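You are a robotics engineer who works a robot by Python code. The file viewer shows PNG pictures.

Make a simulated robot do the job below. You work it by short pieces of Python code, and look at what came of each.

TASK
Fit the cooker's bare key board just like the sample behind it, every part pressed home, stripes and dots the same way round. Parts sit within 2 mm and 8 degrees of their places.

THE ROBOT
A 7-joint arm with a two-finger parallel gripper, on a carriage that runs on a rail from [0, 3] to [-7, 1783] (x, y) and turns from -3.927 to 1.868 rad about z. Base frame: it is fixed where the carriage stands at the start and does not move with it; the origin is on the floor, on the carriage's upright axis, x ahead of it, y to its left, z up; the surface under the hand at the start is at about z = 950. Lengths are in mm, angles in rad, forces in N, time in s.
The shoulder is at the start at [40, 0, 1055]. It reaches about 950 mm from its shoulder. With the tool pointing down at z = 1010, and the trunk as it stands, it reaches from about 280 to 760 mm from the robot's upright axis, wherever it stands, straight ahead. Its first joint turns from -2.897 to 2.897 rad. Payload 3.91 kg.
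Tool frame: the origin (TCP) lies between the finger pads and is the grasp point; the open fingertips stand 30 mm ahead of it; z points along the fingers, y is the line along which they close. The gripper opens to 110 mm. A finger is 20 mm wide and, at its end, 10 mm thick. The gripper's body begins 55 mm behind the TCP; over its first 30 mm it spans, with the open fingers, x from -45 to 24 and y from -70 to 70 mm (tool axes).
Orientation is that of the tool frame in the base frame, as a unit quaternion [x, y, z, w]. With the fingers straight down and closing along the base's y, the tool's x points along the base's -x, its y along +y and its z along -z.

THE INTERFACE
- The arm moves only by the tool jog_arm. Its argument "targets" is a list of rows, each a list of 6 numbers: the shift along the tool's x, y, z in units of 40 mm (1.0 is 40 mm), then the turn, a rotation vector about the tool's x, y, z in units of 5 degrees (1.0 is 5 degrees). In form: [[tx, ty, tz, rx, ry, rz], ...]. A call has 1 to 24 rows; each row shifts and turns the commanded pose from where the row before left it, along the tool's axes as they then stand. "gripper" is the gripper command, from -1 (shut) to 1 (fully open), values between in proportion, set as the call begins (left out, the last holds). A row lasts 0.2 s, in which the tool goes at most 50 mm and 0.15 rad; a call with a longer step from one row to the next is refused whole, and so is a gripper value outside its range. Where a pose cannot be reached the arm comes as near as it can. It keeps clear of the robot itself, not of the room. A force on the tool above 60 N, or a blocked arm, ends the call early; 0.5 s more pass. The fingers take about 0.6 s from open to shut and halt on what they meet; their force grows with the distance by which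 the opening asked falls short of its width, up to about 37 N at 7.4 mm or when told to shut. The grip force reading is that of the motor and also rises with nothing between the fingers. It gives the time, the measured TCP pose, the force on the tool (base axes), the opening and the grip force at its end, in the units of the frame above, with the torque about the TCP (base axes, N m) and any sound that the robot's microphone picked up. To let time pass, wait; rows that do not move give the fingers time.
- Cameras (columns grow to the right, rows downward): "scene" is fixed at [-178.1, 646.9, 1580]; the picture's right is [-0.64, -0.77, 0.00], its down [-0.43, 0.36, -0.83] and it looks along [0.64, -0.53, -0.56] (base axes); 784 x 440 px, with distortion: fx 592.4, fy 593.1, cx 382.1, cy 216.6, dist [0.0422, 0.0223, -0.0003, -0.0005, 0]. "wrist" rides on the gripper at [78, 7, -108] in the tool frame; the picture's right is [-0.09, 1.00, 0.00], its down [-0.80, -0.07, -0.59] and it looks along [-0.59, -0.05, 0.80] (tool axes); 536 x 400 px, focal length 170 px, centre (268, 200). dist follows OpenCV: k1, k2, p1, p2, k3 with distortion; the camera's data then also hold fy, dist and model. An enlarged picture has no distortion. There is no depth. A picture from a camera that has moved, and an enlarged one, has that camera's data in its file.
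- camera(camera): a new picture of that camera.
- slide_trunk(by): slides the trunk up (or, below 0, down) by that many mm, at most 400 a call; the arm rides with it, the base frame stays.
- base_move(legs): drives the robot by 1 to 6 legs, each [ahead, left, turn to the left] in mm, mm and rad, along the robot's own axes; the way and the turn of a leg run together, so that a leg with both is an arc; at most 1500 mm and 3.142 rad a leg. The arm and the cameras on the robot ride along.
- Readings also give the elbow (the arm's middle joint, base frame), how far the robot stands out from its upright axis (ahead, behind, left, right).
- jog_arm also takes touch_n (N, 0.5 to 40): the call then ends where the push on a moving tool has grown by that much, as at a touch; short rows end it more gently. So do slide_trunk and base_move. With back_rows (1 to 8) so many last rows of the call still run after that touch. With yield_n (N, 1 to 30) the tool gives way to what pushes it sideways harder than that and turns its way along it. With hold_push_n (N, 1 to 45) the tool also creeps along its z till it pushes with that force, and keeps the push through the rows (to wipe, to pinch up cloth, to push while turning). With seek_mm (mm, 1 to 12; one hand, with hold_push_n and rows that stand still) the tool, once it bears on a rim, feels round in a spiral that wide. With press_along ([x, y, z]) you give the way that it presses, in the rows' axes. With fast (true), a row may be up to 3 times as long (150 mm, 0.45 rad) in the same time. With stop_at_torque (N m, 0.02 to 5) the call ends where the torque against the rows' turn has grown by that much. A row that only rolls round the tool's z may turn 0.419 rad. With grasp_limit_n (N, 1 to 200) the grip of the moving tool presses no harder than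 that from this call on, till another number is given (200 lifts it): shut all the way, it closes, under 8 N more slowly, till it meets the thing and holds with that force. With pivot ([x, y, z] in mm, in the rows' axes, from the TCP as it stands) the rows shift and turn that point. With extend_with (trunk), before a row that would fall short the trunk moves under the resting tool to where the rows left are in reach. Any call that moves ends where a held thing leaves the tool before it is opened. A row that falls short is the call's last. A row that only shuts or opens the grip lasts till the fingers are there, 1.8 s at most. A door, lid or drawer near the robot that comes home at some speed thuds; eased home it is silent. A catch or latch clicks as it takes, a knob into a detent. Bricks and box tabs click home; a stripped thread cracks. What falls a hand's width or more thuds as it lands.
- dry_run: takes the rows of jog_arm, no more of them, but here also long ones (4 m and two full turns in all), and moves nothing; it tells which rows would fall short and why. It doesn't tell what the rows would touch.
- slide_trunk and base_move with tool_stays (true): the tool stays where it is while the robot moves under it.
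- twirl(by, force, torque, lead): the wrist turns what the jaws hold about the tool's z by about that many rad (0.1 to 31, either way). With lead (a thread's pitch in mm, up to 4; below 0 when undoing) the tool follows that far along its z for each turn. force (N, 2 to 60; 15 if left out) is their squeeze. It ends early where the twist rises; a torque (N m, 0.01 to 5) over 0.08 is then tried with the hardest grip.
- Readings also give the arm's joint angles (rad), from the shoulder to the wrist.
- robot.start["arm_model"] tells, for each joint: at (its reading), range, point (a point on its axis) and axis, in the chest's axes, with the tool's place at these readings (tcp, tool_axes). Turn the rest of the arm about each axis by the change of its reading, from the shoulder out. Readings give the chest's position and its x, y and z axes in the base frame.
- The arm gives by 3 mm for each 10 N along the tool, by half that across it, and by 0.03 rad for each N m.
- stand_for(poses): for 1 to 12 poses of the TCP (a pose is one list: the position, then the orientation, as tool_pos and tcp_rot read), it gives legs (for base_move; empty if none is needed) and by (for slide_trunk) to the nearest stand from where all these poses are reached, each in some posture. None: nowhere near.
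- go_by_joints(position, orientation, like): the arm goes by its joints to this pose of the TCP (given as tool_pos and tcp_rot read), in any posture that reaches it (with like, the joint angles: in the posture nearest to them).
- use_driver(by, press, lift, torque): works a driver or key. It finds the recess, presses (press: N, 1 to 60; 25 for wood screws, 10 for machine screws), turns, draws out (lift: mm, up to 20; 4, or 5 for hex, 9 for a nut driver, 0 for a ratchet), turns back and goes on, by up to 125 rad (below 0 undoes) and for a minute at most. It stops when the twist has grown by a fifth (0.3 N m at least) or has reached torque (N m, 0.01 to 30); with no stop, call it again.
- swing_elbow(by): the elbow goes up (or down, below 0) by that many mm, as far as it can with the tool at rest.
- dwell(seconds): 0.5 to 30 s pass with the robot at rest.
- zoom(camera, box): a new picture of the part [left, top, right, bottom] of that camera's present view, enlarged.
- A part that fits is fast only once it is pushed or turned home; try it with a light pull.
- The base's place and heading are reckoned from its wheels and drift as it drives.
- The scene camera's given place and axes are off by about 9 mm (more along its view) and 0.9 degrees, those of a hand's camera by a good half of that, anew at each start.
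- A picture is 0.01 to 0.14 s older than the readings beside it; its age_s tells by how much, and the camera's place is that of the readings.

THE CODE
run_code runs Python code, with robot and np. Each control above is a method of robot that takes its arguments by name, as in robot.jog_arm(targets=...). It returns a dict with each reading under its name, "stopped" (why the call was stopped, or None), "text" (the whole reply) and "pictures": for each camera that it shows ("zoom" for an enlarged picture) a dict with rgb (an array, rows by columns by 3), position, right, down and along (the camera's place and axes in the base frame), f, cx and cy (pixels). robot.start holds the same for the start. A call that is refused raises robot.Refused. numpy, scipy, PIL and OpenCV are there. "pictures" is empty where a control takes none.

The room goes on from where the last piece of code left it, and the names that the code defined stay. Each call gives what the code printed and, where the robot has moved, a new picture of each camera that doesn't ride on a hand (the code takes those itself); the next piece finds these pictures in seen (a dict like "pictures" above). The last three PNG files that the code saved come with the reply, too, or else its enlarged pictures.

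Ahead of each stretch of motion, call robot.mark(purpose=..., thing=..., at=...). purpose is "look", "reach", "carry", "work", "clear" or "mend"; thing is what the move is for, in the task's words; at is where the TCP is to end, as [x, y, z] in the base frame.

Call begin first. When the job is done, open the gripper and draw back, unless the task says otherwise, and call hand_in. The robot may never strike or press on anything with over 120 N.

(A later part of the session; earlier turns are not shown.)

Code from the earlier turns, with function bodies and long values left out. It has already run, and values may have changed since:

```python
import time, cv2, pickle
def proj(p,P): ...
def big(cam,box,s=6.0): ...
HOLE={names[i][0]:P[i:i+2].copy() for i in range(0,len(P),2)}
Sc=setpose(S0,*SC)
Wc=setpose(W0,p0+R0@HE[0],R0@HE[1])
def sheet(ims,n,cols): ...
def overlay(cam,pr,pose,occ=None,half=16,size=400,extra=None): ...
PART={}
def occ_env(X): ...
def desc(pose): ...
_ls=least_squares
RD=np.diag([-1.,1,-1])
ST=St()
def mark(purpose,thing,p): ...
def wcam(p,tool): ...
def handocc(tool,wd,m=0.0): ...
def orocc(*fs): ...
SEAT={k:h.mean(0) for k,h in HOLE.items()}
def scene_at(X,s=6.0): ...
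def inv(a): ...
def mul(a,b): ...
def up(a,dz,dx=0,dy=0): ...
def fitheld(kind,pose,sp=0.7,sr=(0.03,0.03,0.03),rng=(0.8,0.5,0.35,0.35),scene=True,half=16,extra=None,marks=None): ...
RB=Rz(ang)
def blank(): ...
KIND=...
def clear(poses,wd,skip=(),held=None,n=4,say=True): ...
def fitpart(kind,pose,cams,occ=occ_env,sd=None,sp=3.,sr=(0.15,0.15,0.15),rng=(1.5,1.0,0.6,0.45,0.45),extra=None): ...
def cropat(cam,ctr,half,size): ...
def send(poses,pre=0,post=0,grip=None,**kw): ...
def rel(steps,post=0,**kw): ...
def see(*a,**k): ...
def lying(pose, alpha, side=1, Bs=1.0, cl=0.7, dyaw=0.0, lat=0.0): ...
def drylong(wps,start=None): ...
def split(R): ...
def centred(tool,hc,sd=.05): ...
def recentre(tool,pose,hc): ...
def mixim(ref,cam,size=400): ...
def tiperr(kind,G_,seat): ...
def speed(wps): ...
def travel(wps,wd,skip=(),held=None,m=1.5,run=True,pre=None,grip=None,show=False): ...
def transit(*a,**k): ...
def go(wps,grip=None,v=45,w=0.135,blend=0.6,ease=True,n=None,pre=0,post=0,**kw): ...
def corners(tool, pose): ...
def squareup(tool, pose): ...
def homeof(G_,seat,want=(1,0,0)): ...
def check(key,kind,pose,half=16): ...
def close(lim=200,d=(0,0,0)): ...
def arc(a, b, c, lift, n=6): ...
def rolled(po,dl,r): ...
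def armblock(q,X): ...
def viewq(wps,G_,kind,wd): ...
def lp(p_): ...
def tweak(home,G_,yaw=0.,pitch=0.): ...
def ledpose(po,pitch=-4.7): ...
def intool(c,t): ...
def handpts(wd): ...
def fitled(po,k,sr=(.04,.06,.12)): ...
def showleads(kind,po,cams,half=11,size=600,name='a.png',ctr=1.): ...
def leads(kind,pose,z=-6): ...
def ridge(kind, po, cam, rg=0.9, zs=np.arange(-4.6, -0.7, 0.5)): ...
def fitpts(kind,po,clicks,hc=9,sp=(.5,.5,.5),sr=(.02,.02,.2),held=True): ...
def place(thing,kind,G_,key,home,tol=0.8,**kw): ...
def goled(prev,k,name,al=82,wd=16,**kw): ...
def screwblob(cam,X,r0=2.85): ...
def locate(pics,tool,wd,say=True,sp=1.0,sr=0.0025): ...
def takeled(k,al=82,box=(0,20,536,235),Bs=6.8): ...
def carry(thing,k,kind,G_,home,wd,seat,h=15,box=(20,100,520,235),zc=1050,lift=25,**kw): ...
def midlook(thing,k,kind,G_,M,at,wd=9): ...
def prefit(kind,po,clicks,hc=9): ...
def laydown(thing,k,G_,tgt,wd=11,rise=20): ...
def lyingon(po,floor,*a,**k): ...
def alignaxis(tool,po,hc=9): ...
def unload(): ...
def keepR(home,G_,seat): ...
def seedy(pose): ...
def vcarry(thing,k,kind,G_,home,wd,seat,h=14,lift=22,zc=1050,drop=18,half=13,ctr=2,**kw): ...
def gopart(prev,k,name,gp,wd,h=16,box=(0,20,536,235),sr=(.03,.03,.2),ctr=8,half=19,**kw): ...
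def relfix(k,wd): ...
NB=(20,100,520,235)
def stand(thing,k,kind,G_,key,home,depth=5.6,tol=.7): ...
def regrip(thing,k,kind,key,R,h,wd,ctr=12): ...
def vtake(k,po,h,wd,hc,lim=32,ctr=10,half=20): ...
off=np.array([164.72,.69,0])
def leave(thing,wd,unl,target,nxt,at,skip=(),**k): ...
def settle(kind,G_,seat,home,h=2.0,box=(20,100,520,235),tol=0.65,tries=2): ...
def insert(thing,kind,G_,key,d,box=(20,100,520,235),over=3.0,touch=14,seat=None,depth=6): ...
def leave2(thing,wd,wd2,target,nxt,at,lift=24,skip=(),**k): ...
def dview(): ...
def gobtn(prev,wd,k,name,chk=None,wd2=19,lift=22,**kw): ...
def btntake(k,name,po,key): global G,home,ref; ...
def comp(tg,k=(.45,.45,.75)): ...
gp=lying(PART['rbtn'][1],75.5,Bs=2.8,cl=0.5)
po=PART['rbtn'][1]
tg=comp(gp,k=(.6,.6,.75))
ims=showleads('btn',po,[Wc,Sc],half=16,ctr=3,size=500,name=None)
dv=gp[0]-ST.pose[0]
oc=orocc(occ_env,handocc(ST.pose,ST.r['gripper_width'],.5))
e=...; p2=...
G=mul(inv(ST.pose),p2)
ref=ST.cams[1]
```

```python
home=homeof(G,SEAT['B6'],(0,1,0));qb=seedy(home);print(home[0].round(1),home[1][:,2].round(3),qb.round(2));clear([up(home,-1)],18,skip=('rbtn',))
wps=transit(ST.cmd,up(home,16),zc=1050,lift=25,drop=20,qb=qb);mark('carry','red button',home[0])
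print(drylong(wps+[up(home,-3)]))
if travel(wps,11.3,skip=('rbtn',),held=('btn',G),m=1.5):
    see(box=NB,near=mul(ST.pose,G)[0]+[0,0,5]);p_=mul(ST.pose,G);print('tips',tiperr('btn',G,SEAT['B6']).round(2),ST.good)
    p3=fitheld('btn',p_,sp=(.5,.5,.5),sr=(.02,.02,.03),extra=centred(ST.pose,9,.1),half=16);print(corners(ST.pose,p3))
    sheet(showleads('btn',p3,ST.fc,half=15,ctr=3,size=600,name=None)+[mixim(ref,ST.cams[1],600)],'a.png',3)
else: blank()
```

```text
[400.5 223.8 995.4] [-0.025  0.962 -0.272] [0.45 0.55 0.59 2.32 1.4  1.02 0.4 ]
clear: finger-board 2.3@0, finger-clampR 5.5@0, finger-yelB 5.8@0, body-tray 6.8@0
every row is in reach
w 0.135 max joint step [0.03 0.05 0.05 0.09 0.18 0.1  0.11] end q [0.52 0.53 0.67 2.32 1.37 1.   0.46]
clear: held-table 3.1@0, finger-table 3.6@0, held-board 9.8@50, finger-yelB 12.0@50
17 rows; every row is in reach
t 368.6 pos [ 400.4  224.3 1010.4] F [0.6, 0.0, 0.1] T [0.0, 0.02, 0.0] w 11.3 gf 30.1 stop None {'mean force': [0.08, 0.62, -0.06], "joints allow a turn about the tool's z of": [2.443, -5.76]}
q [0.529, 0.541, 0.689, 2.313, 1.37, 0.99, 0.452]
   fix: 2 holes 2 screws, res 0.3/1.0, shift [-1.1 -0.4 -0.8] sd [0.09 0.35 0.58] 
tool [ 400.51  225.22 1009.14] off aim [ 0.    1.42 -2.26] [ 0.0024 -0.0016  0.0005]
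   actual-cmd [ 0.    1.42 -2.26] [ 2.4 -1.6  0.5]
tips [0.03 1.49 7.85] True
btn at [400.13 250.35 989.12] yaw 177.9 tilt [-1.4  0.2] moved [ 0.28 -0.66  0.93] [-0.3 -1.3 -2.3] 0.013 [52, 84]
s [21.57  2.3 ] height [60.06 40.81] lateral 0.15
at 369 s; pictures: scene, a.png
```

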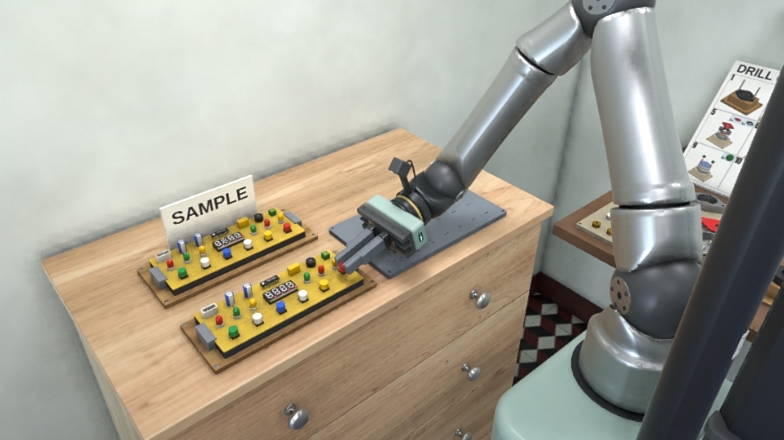

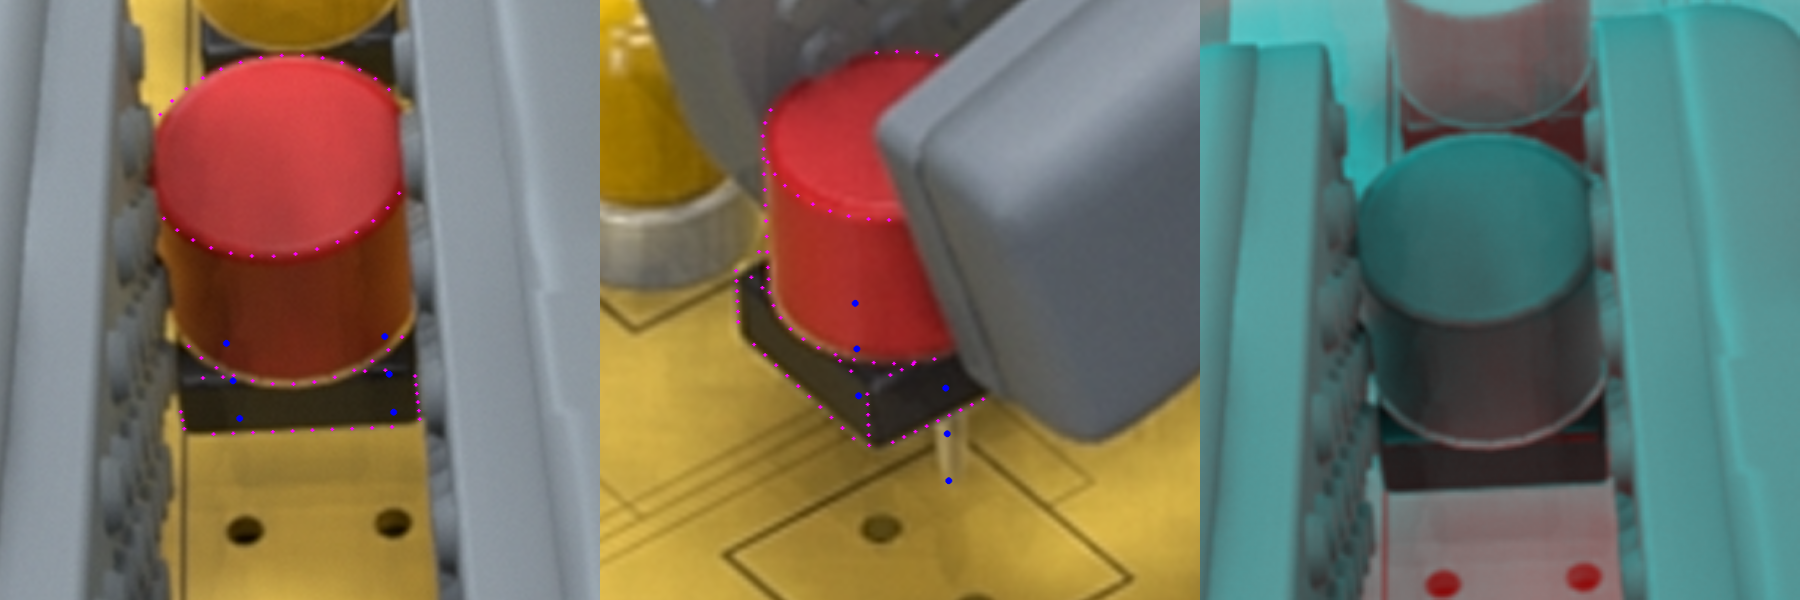

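```python
def fused(show=True):
    see(box=NB,near=mul(ST.pose,G)[0]+[0,0,5],say=False);p_=mul(ST.pose,G);sc=scene_at(p_[0]);oc=orocc(occ_env,handocc(ST.pose,ST.r['gripper_width'],1.0))
    pr,p4,_,e=fitpart('btn',p_,[sc],oc,sp=(.08,.8,.8),sr=(.002,.002,.002),rng=(1.2,.8,.5,.4,.35))
    d0=p_[0]-6*p_[1][:,2]-SEAT['B6'];d1=p4[0]-6*p4[1][:,2]-SEAT['B6'];print('  tips by hand',d0.round(2),'with scene',d1.round(2),e)
    if show:
        ims=[]
        for c,pp in((ST.cams[1],p_),(sc,p4)):
            im=showleads('btn',pp,[c],half=14,ctr=0,size=650,name=None)[0]
            for u in proj(ST.qs[0],HOLE['B6']): cv2.drawMarker(im,(int(u[0]),int(u[1])),(255,0,0),cv2.MARKER_CROSS,10,1)
            ims.append(im)
        sheet(ims,'a.png',2)
    return p4,d1
p4,d=fused()
```

```text
fix: 2 holes 1 screws, res 0.2/0.5, shift [-1.1 -0.5 -0.5] sd [0.12 0.39 0.62] DOUBTFUL
   actual-cmd [ 0.04  1.29 -2.  ] [ 1.3 -1.6  1.4]
  tips by hand [0.05 1.33 8.08] with scene [0.06 0.73 8.76] (0.006571955668508163, [74])
at 369 s; pictures: a.png
```

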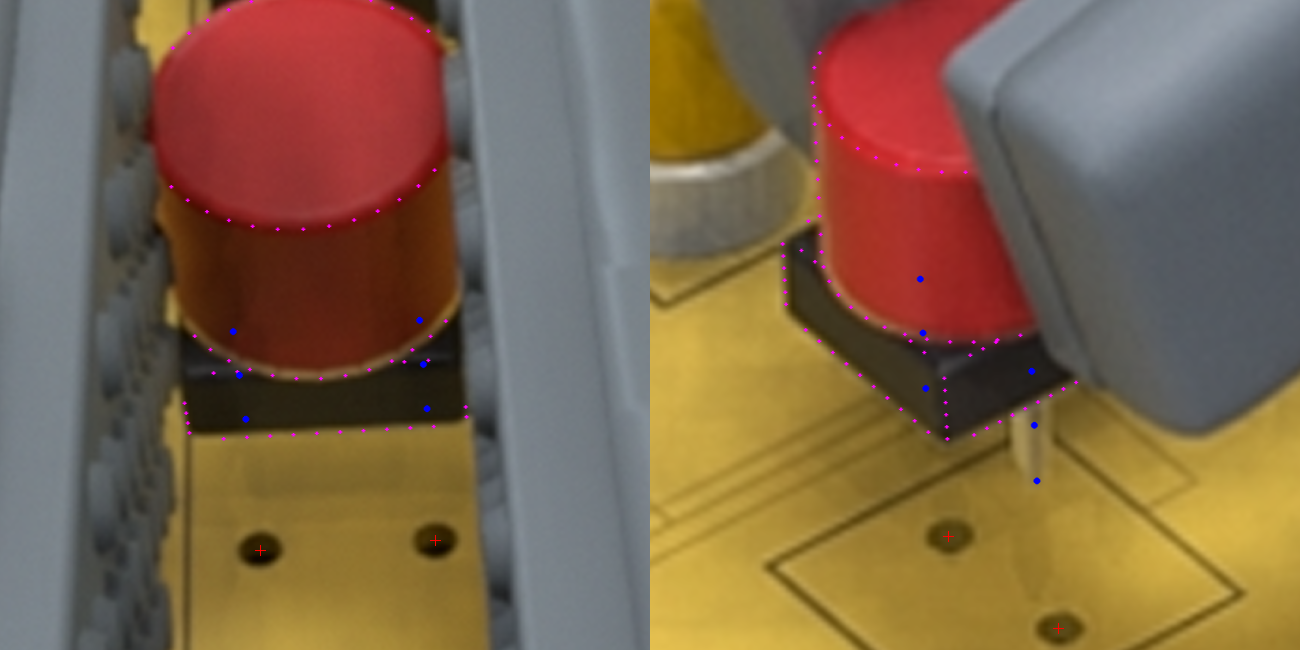

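```python
rel([(0,-.2,-2.5),(0,-.2,-3),(0,0,-1.3)],post=2)
p4,d=fused()
```

```text
t 369.7 pos [ 401.   225.2 1004.2] F [0.8, 0.0, 0.8] T [0.0, 0.04, 0.0] w 11.3 gf 30.1 stop None {'mean force': [-0.27, -0.01, 0.11], "joints allow a turn about the tool's z of": [2.443, -5.585]}
   fix: 0 holes 0 screws, res 9.0/9.0, shift [0. 0. 0.] sd [1. 1. 1.] DOUBTFUL
   actual-cmd [ 0.31  1.41 -0.48] [ 1.  -2.5  1.3]
  tips by hand [0.34 1.04 2.79] with scene [0.34 1.25 2.89] (0.002772578084762603, [40])
at 370 s; pictures: scene, a.png
```

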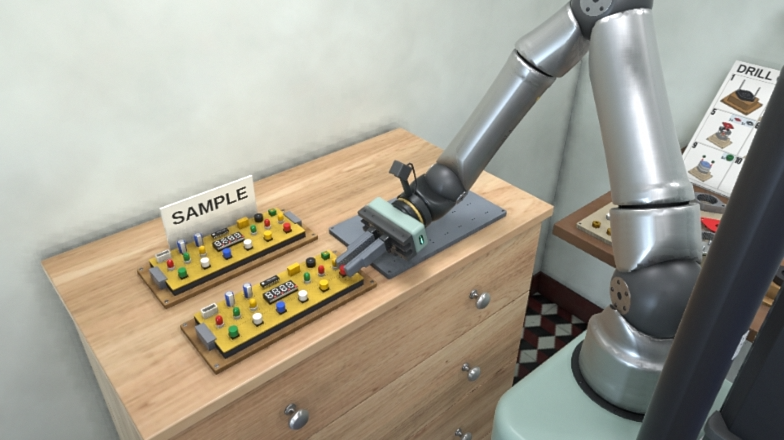

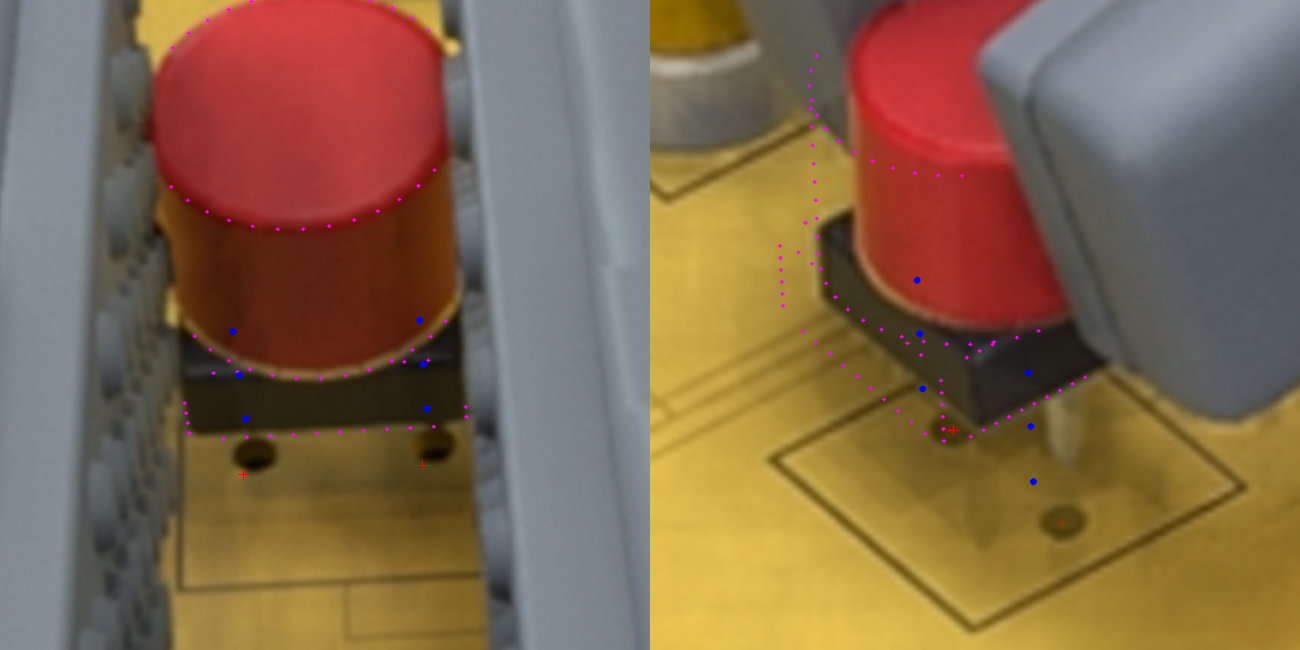

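```python
def clickfix(hw,tip,pc_):
    p_=mul(ST.pose,G);q0=cropat(ST.cams[1],p_[0],14,650);sc=scene_at(p_[0]);q1=cropat(sc,pc_,14,650)
    H=np.array(HOLE['B6']);H=H[np.argsort(H[:,0])];Lt=leads('btn',p_,-5.95);Lt=Lt[np.argmin(Lt[:,0])]
    f=lambda t:np.r_[(proj(q0,H-t)-np.array(hw)).ravel(),proj(q1,Lt+t)-np.array(tip)]
    s_=_ls(f,np.zeros(3));t=s_.x;print('shift',t.round(2),'res px',s_.fun.round(1))
    p5=(p_[0]+t,p_[1]);oc=orocc(occ_env,handocc((ST.pose[0]+t,ST.pose[1]),11.3,1.0))
    pr,p6,_,e=fitpart('btn',p5,[sc],oc,sp=(.08,.5,.5),sr=(.002,.002,.002),rng=(.6,.4,.35))
    print('tips by clicks',(p5[0]-6*p5[1][:,2]-SEAT['B6']).round(2),'by outline',(p6[0]-6*p6[1][:,2]-SEAT['B6']).round(2),e)
    showleads('btn',p6,[sc],half=14,ctr=0,size=650);return p5,p6
p5,p6=clickfix([(254,454),(435,445)],(417,467),p4[0])
```

```text
shift [-0.48 -1.29  0.25] res px [ 0.8  0.7 -1.7  0.2  1.1  0.6]
tips by clicks [-0.14 -0.26  3.04] by outline [-0.12 -0.34  3.32] (0.003270232889354391, [78])
at 370 s; pictures: a.png
```

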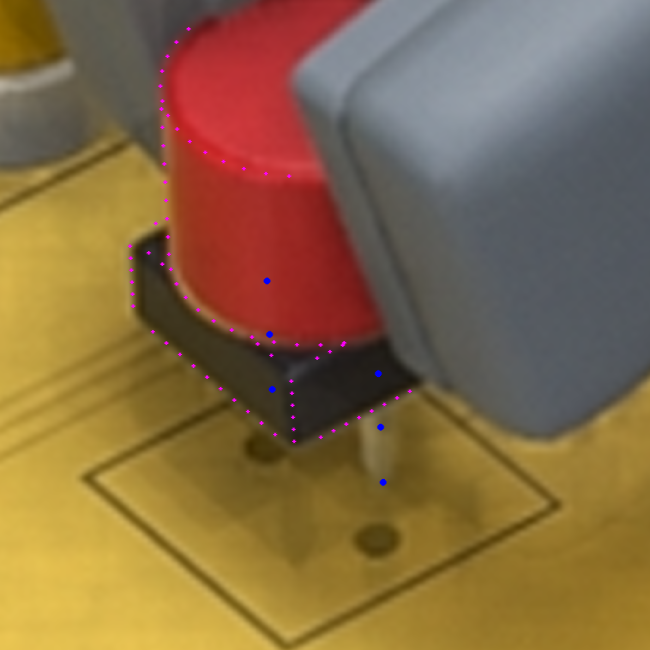

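```python
ST.pose=(ST.pose[0]+p5[0]-mul(ST.pose,G)[0],ST.pose[1]);ref=ST.cams[1]
d=np.array([-.13,-.3,3.15])
r,p_=insert('red button','btn',G,'B6',d,box=NB,over=3.4,touch=13)
sc=scene_at(SEAT['B6']);oc=orocc(occ_env,handocc(ST.pose,11.3,1.5))
pr,p6,_,e=fitpart('btn',(SEAT['B6'],RB),[sc],oc,sp=(.3,.3,.5),sr=(.01,.01,.03),rng=(.8,.5,.4));print((p6[0]-SEAT['B6']).round(2),desc(p6),e)
sheet([overlay(sc,pr,p6,oc,half=16,size=600),mixim(ref,ST.cams[1],600)],'a.png',2)
```

```text
t 371.5 pos [401.1 224.  994. ] F [0.4, 0.0, 11.1] T [0.25, 0.03, 0.04] w 11.3 gf 29.8 stop None {'mean force': [-0.05, 0.73, 11.28], "joints allow a turn about the tool's z of": [2.618, -5.585], 'heard': 'snap'}
   fix: 0 holes 0 screws, res 9.0/9.0, shift [0. 0. 0.] sd [1. 1. 1.] DOUBTFUL
   actual-cmd [0.3  1.56 2.11] [11.7 -3.   3. ]
  seat off [ 0.36  1.58 -0.89] at [400.19 251.12 973.45] yaw -179.6 tilt [-0.2 -0.7] snap
[ 0.1  -0.08  0.3 ] at [399.93 249.46 974.64] yaw -0.7 tilt [-0.3 -0.1] (0.0051800712580660204, [59])
at 372 s; pictures: scene, a.png
```

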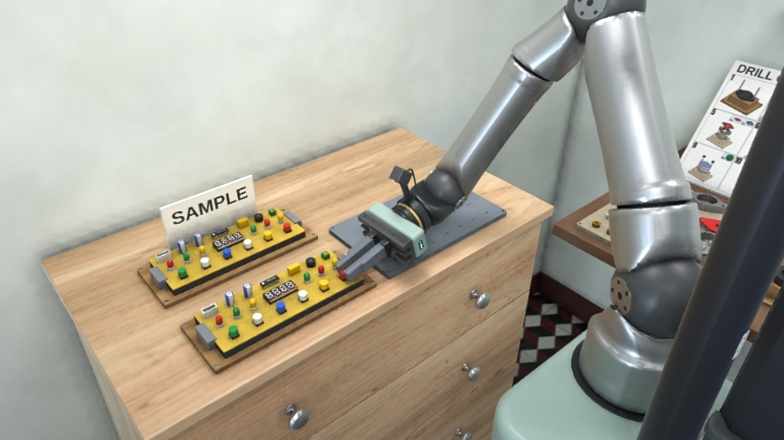

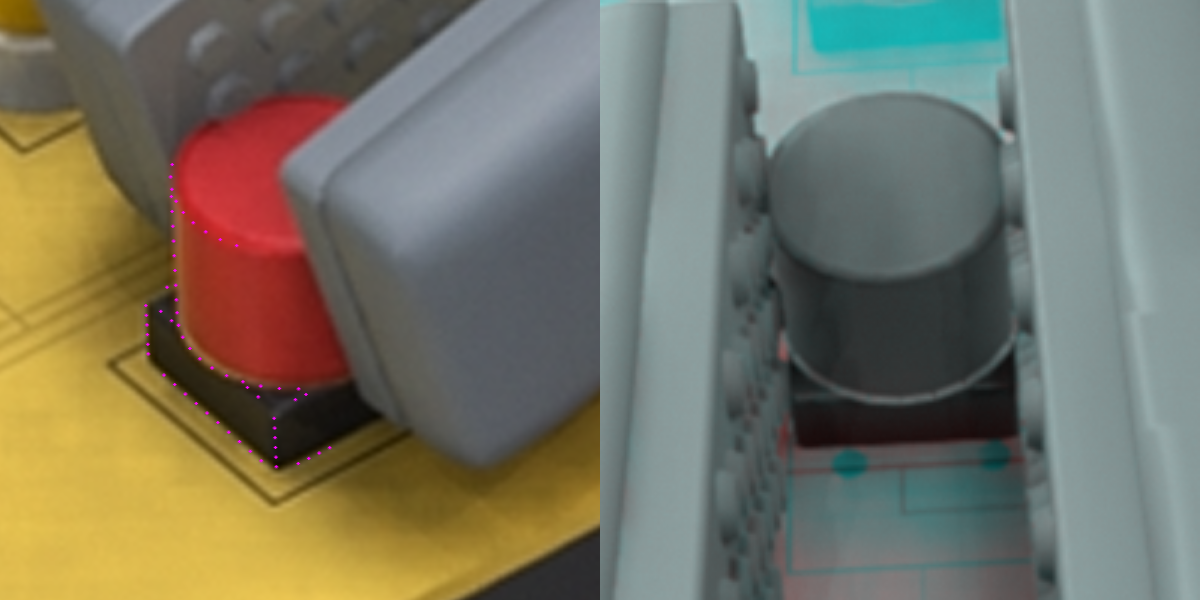

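```python
PART['rbtn']=['btn',(SEAT['B6'].copy(),RB)];ST.done.append('B6')
tgt=(np.array([420.,130,1130]),RD.copy())
c0=ST.cmd;c1=up(c0,2.4);c2=up(c1,26);ST.cmd=c2
wps=transit(c2,tgt,lift=8,drop=.01,zc=0)[:-1];wps[-1]=tgt
good=clear([up(c1,h) for h in(0,5,10,15,20)],18.5)>1 and clear([c2],110)>2 and travel(wps,110,run=False,m=2.0);ST.cmd=c0
if good:
    mark('clear','red button',tgt[0]);send([c1,c1,c1,up(c1,6),up(c1,17),c2],grip=18.5)
    go(wps,v=42,w=speed(wps),post=2,grip=110);print(ST.r['gripper_width'])
blank()
```

```text
clear: finger-board 2.3@0, finger-rbtn 2.8@0, finger-clampR 5.5@0, finger-yelB 5.5@0
clear: finger-trim 18.2@0, finger-buz 21.8@0, finger-yelB 24.7@0, finger-redA 30.3@0
w 0.135 max joint step [0.02 0.04 0.01 0.05 0.12 0.03 0.03] end q [ 0.33  0.05  0.69  1.91 -0.04  1.19  0.37]
clear: finger-trim 20.5@0, finger-buz 23.8@0, finger-yelB 26.0@0, finger-redA 31.4@0
17 rows; every row is in reach
t 373.1 pos [ 398.9  225.7 1021.5] F [-0.7, -0.1, 0.1] T [-0.04, 0.03, -0.02] w 18.7 gf 0.1 stop None {"joints allow a turn about the tool's z of": [2.443, -5.76]}
t 376.9 pos [ 420.4  131.3 1129.8] F [1.2, 0.6, -0.1] T [0.0, -0.02, 0.0] w 110.3 gf 0.1 stop None {'mean force': [-0.02, 0.01, 0.03], "joints allow a turn about the tool's z of": [2.618, -3.316]}
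110.3
at 377 s; pictures: scene, z.png
```

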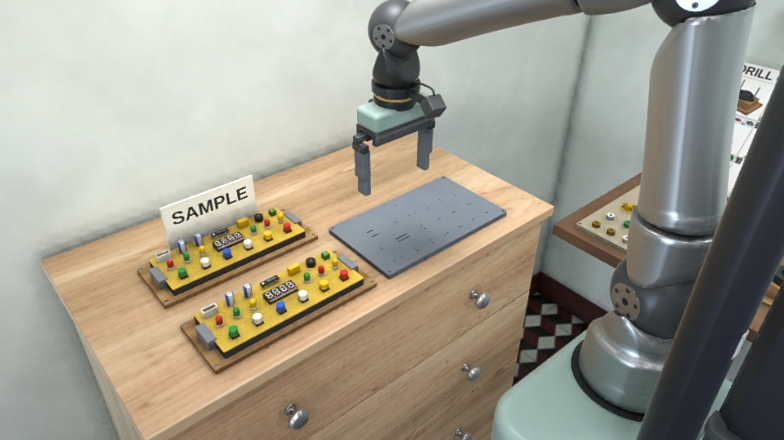

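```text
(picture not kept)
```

```python
from PIL import Image
z=robot.zoom(camera='scene',box=[130,190,385,375])['pictures']['zoom']['rgb'];print(z.shape)
Image.fromarray(np.array(z).astype(np.uint8)).resize((1400,int(1400*z.shape[0]/z.shape[1])),Image.LANCZOS).save('b.png')
A=[];B=[];print(KIND)
for key,kd in KIND.items():
    out=[]
    for o,L_ in((np.zeros(3),A),(off,B)):
        X=SEAT[key]+o;sc=scene_at(X);hf={'disp':32,'ic':20,'conn':18,'cap':18}.get(kd,15)
        pr,p_,_,e=fitpart(kd,(X,RB),[sc],occ_env,sp=(.3,.3,.6),sr=(.01,.01,.05),rng=(.8,.5,.4,.4))
        out.append('%s yaw %.1f'%((p_[0]-X).round(2),np.degrees(np.arctan2(p_[1][1,0],p_[1][0,0]))));L_.append(cropat(sc,X+[0,0,7],hf,200)['rgb'])
    print(key,'| board',out[0],'| sample',out[1])
n=len(A);blk=np.zeros_like(A[0]);rows=[]
for i in range(0,n,7):
    a=A[i:i+7];b=B[i:i+7];a+= [blk]*(7-len(a));b+=[blk]*(7-len(b));rows+=b+a
sheet(rows,'a.png',7)
```

```text
(443, 784, 3)
{'conn': 'conn', 'cap1': 'cap', 'cap2': 'cap', 'film': 'film', 'buz': 'buz', 'trim': 'trim', 'ic': 'ic', 'disp': 'disp', 'L1': 'led', 'L2': 'led', 'L3': 'led', 'L4': 'led', 'L5': 'led', 'L6': 'led', 'B1': 'btn', 'B2': 'btn', 'B3': 'btn', 'B4': 'btn', 'B5': 'btn', 'B6': 'btn'}
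conn | board [0.33 0.61 0.43] yaw 0.0 | sample [ 0.14 -0.11  0.69] yaw -0.4
cap1 | board [-0.01  0.05  0.07] yaw 0.2 | sample [-0.04  0.02 -0.12] yaw -0.8
cap2 | board [-0.13 -0.09 -0.27] yaw 2.7 | sample [-0.05 -0.04 -0.13] yaw 2.1
film | board [ 0.16  0.63 -0.36] yaw 1.0 | sample [ 0.03  0.04 -0.08] yaw -0.3
buz | board [-0.06 -0.06  0.31] yaw 0.2 | sample [ 0.01 -0.11  0.02] yaw 1.0
trim | board [-0.28 -0.37  0.72] yaw 1.3 | sample [ 0.03 -0.02  0.44] yaw 1.5
ic | board [ 0.21  0.28 -0.04] yaw 0.3 | sample [0.03 0.01 0.03] yaw -0.1
disp | board [ 0.04  0.24 -0.26] yaw -0.4 | sample [-0.14  0.05 -0.04] yaw -0.6
L1 | board [-0.25 -0.55  0.07] yaw 0.4 | sample [-0.12  0.04  0.06] yaw -0.8
L2 | board [-0.2  -0.26  0.01] yaw 0.2 | sample [-0.04  0.06 -0.07] yaw -0.2
L3 | board [-0.16 -0.08  0.05] yaw 0.3 | sample [-0.11  0.    0.11] yaw 0.1
L4 | board [-0.08  0.05 -0.06] yaw 0.2 | sample [-0.05  0.02  0.07] yaw 0.0
L5 | board [ 0.05  0.27 -0.04] yaw -0.4 | sample [-0.07 -0.07  0.12] yaw -0.1
L6 | board [ 0.05  0.35 -0.05] yaw 0.2 | sample [-0.08 -0.01  0.13] yaw -0.5
B1 | board [ 0.02 -0.14 -0.13] yaw -0.4 | sample [0.15 0.   0.01] yaw 0.1
B2 | board [0.22 0.08 0.44] yaw -0.6 | sample [0.11 0.06 0.25] yaw -0.4
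B3 | board [-0.09 -0.06 -0.26] yaw -0.8 | sample [0.06 0.05 0.32] yaw -0.6
B4 | board [-0.03 -0.15  0.01] yaw -0.5 | sample [ 0.08 -0.08  0.36] yaw -0.3
B5 | board [-0.03 -0.16 -0.07] yaw -1.5 | sample [ 0.12 -0.09  0.34] yaw -0.5
B6 | board [ 0.27 -0.04  0.03] yaw -1.0 | sample [ 0.15 -0.11  0.08] yaw -1.2
at 377 s; pictures: b.png, a.png
```

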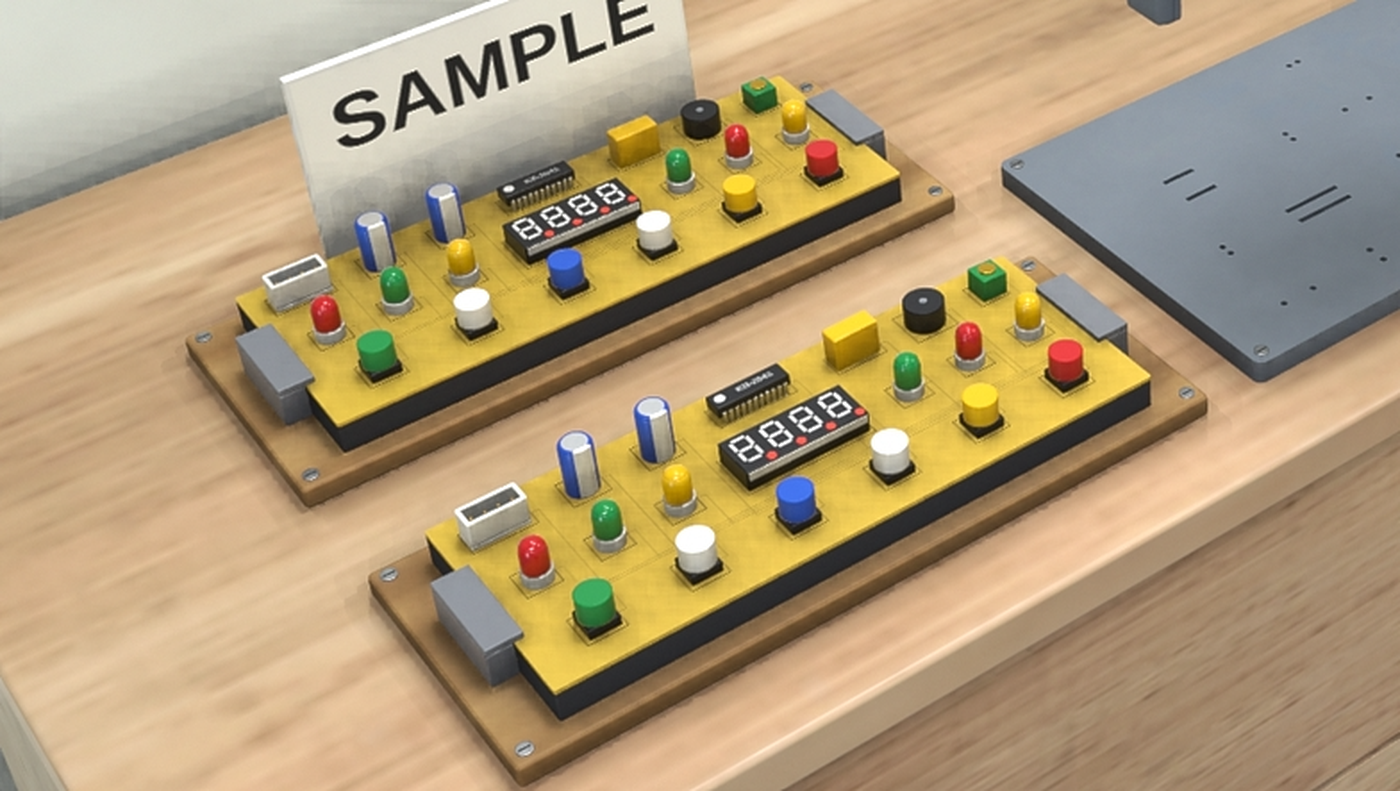

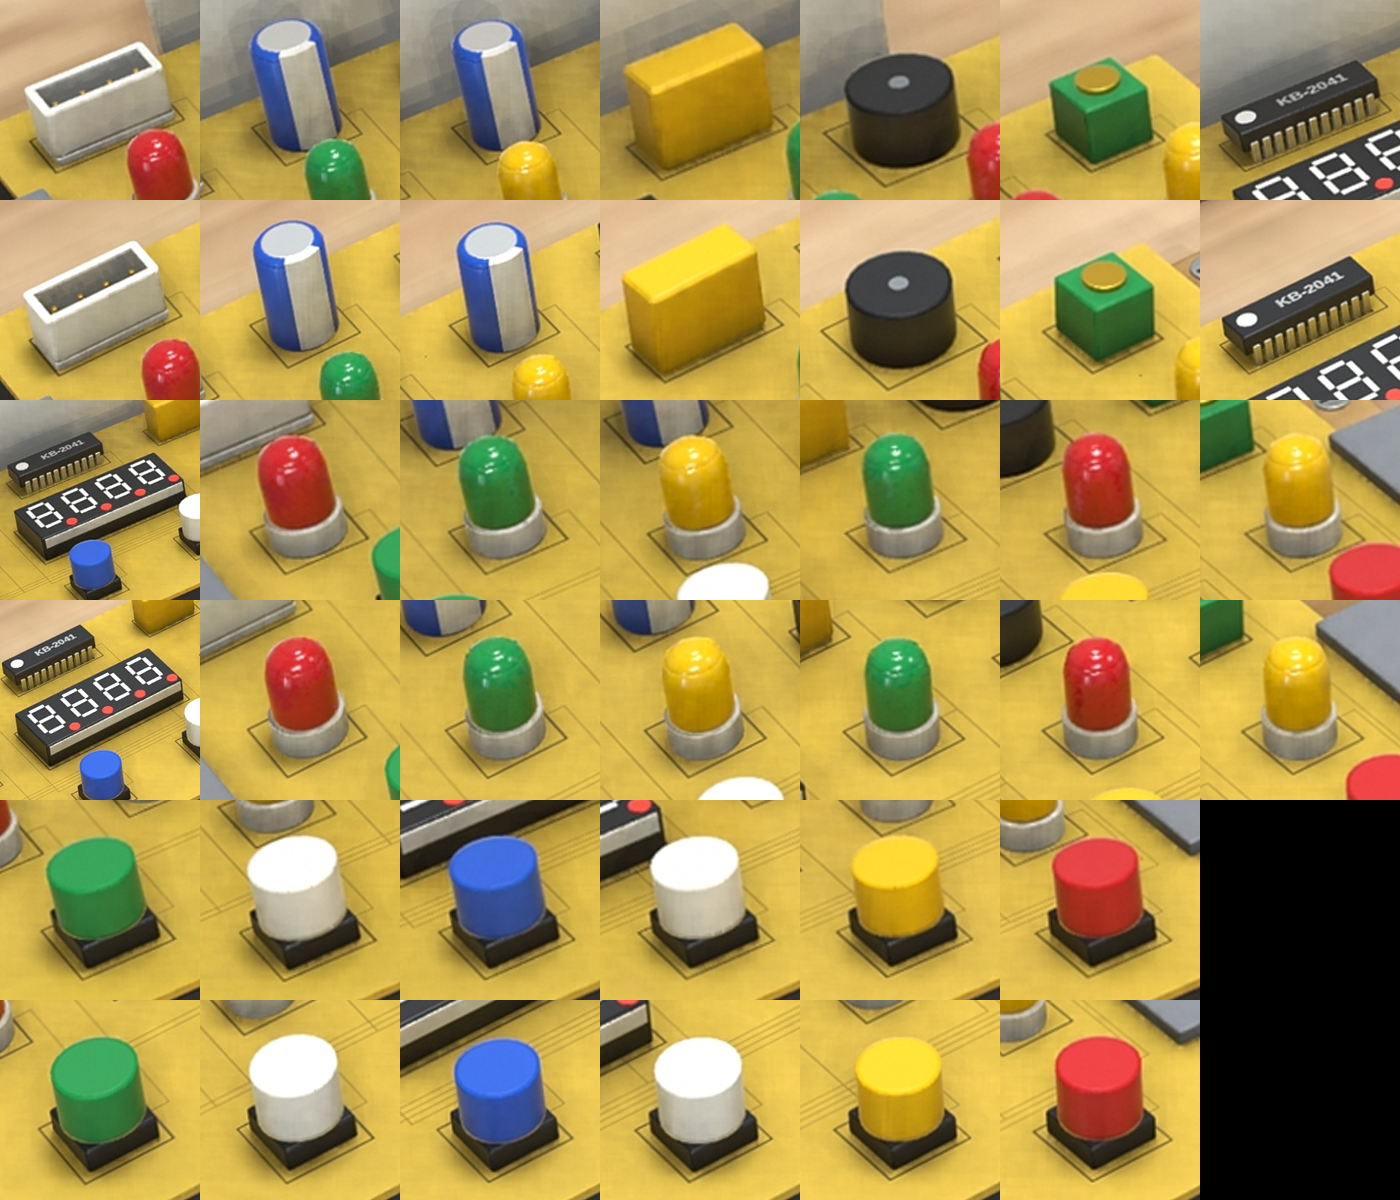

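```python
see(box=(0,20,536,235),say=True)
c0=wcam(dict(ST.cams[0],f=169.62,cx=268,cy=200),ST.pose)
P_=np.array([[x,y,985] for x in(385,640) for y in(228,462)]);u=proj(c0,P_);b=[max(u[:,0].min()-8,0),max(u[:,1].min()-8,0),min(u[:,0].max()+8,536),min(u[:,1].max()+8,400)];print(np.round(b))
w_=big('wrist',[float(v) for v in b],6.0)
Image.fromarray(np.rot90(w_['rgb'],2).astype(np.uint8)).save('a.png')
```

```text
fix: 26 holes 6 screws, res 0.3/2.4, shift [-0.6 -1.  -0.9] sd [0.12 0.07 0.07] 
tool [ 420.71  129.88 1128.6 ] off aim [ 0.71 -0.12 -1.4 ] [ 0.0004 -0.0009  0.0042]
   actual-cmd [ 0.71 -0.12 -1.4 ] [ 0.4 -0.9  4.2]
[316.  79. 536. 247.]
at 377 s; pictures: a.png
```

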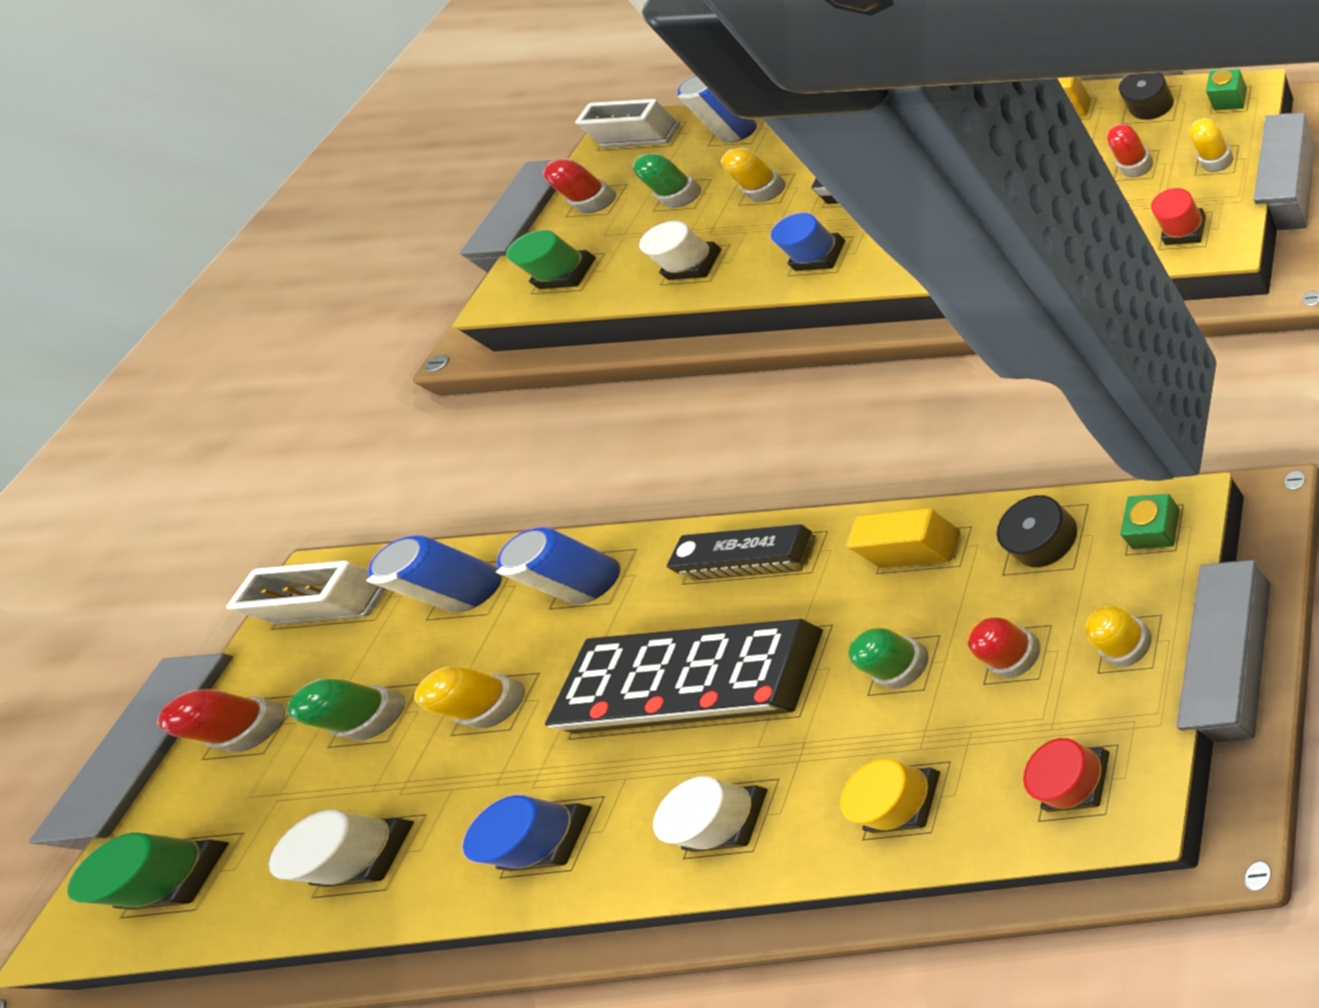

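Request:
hand_in()

```text
Handed in.
```

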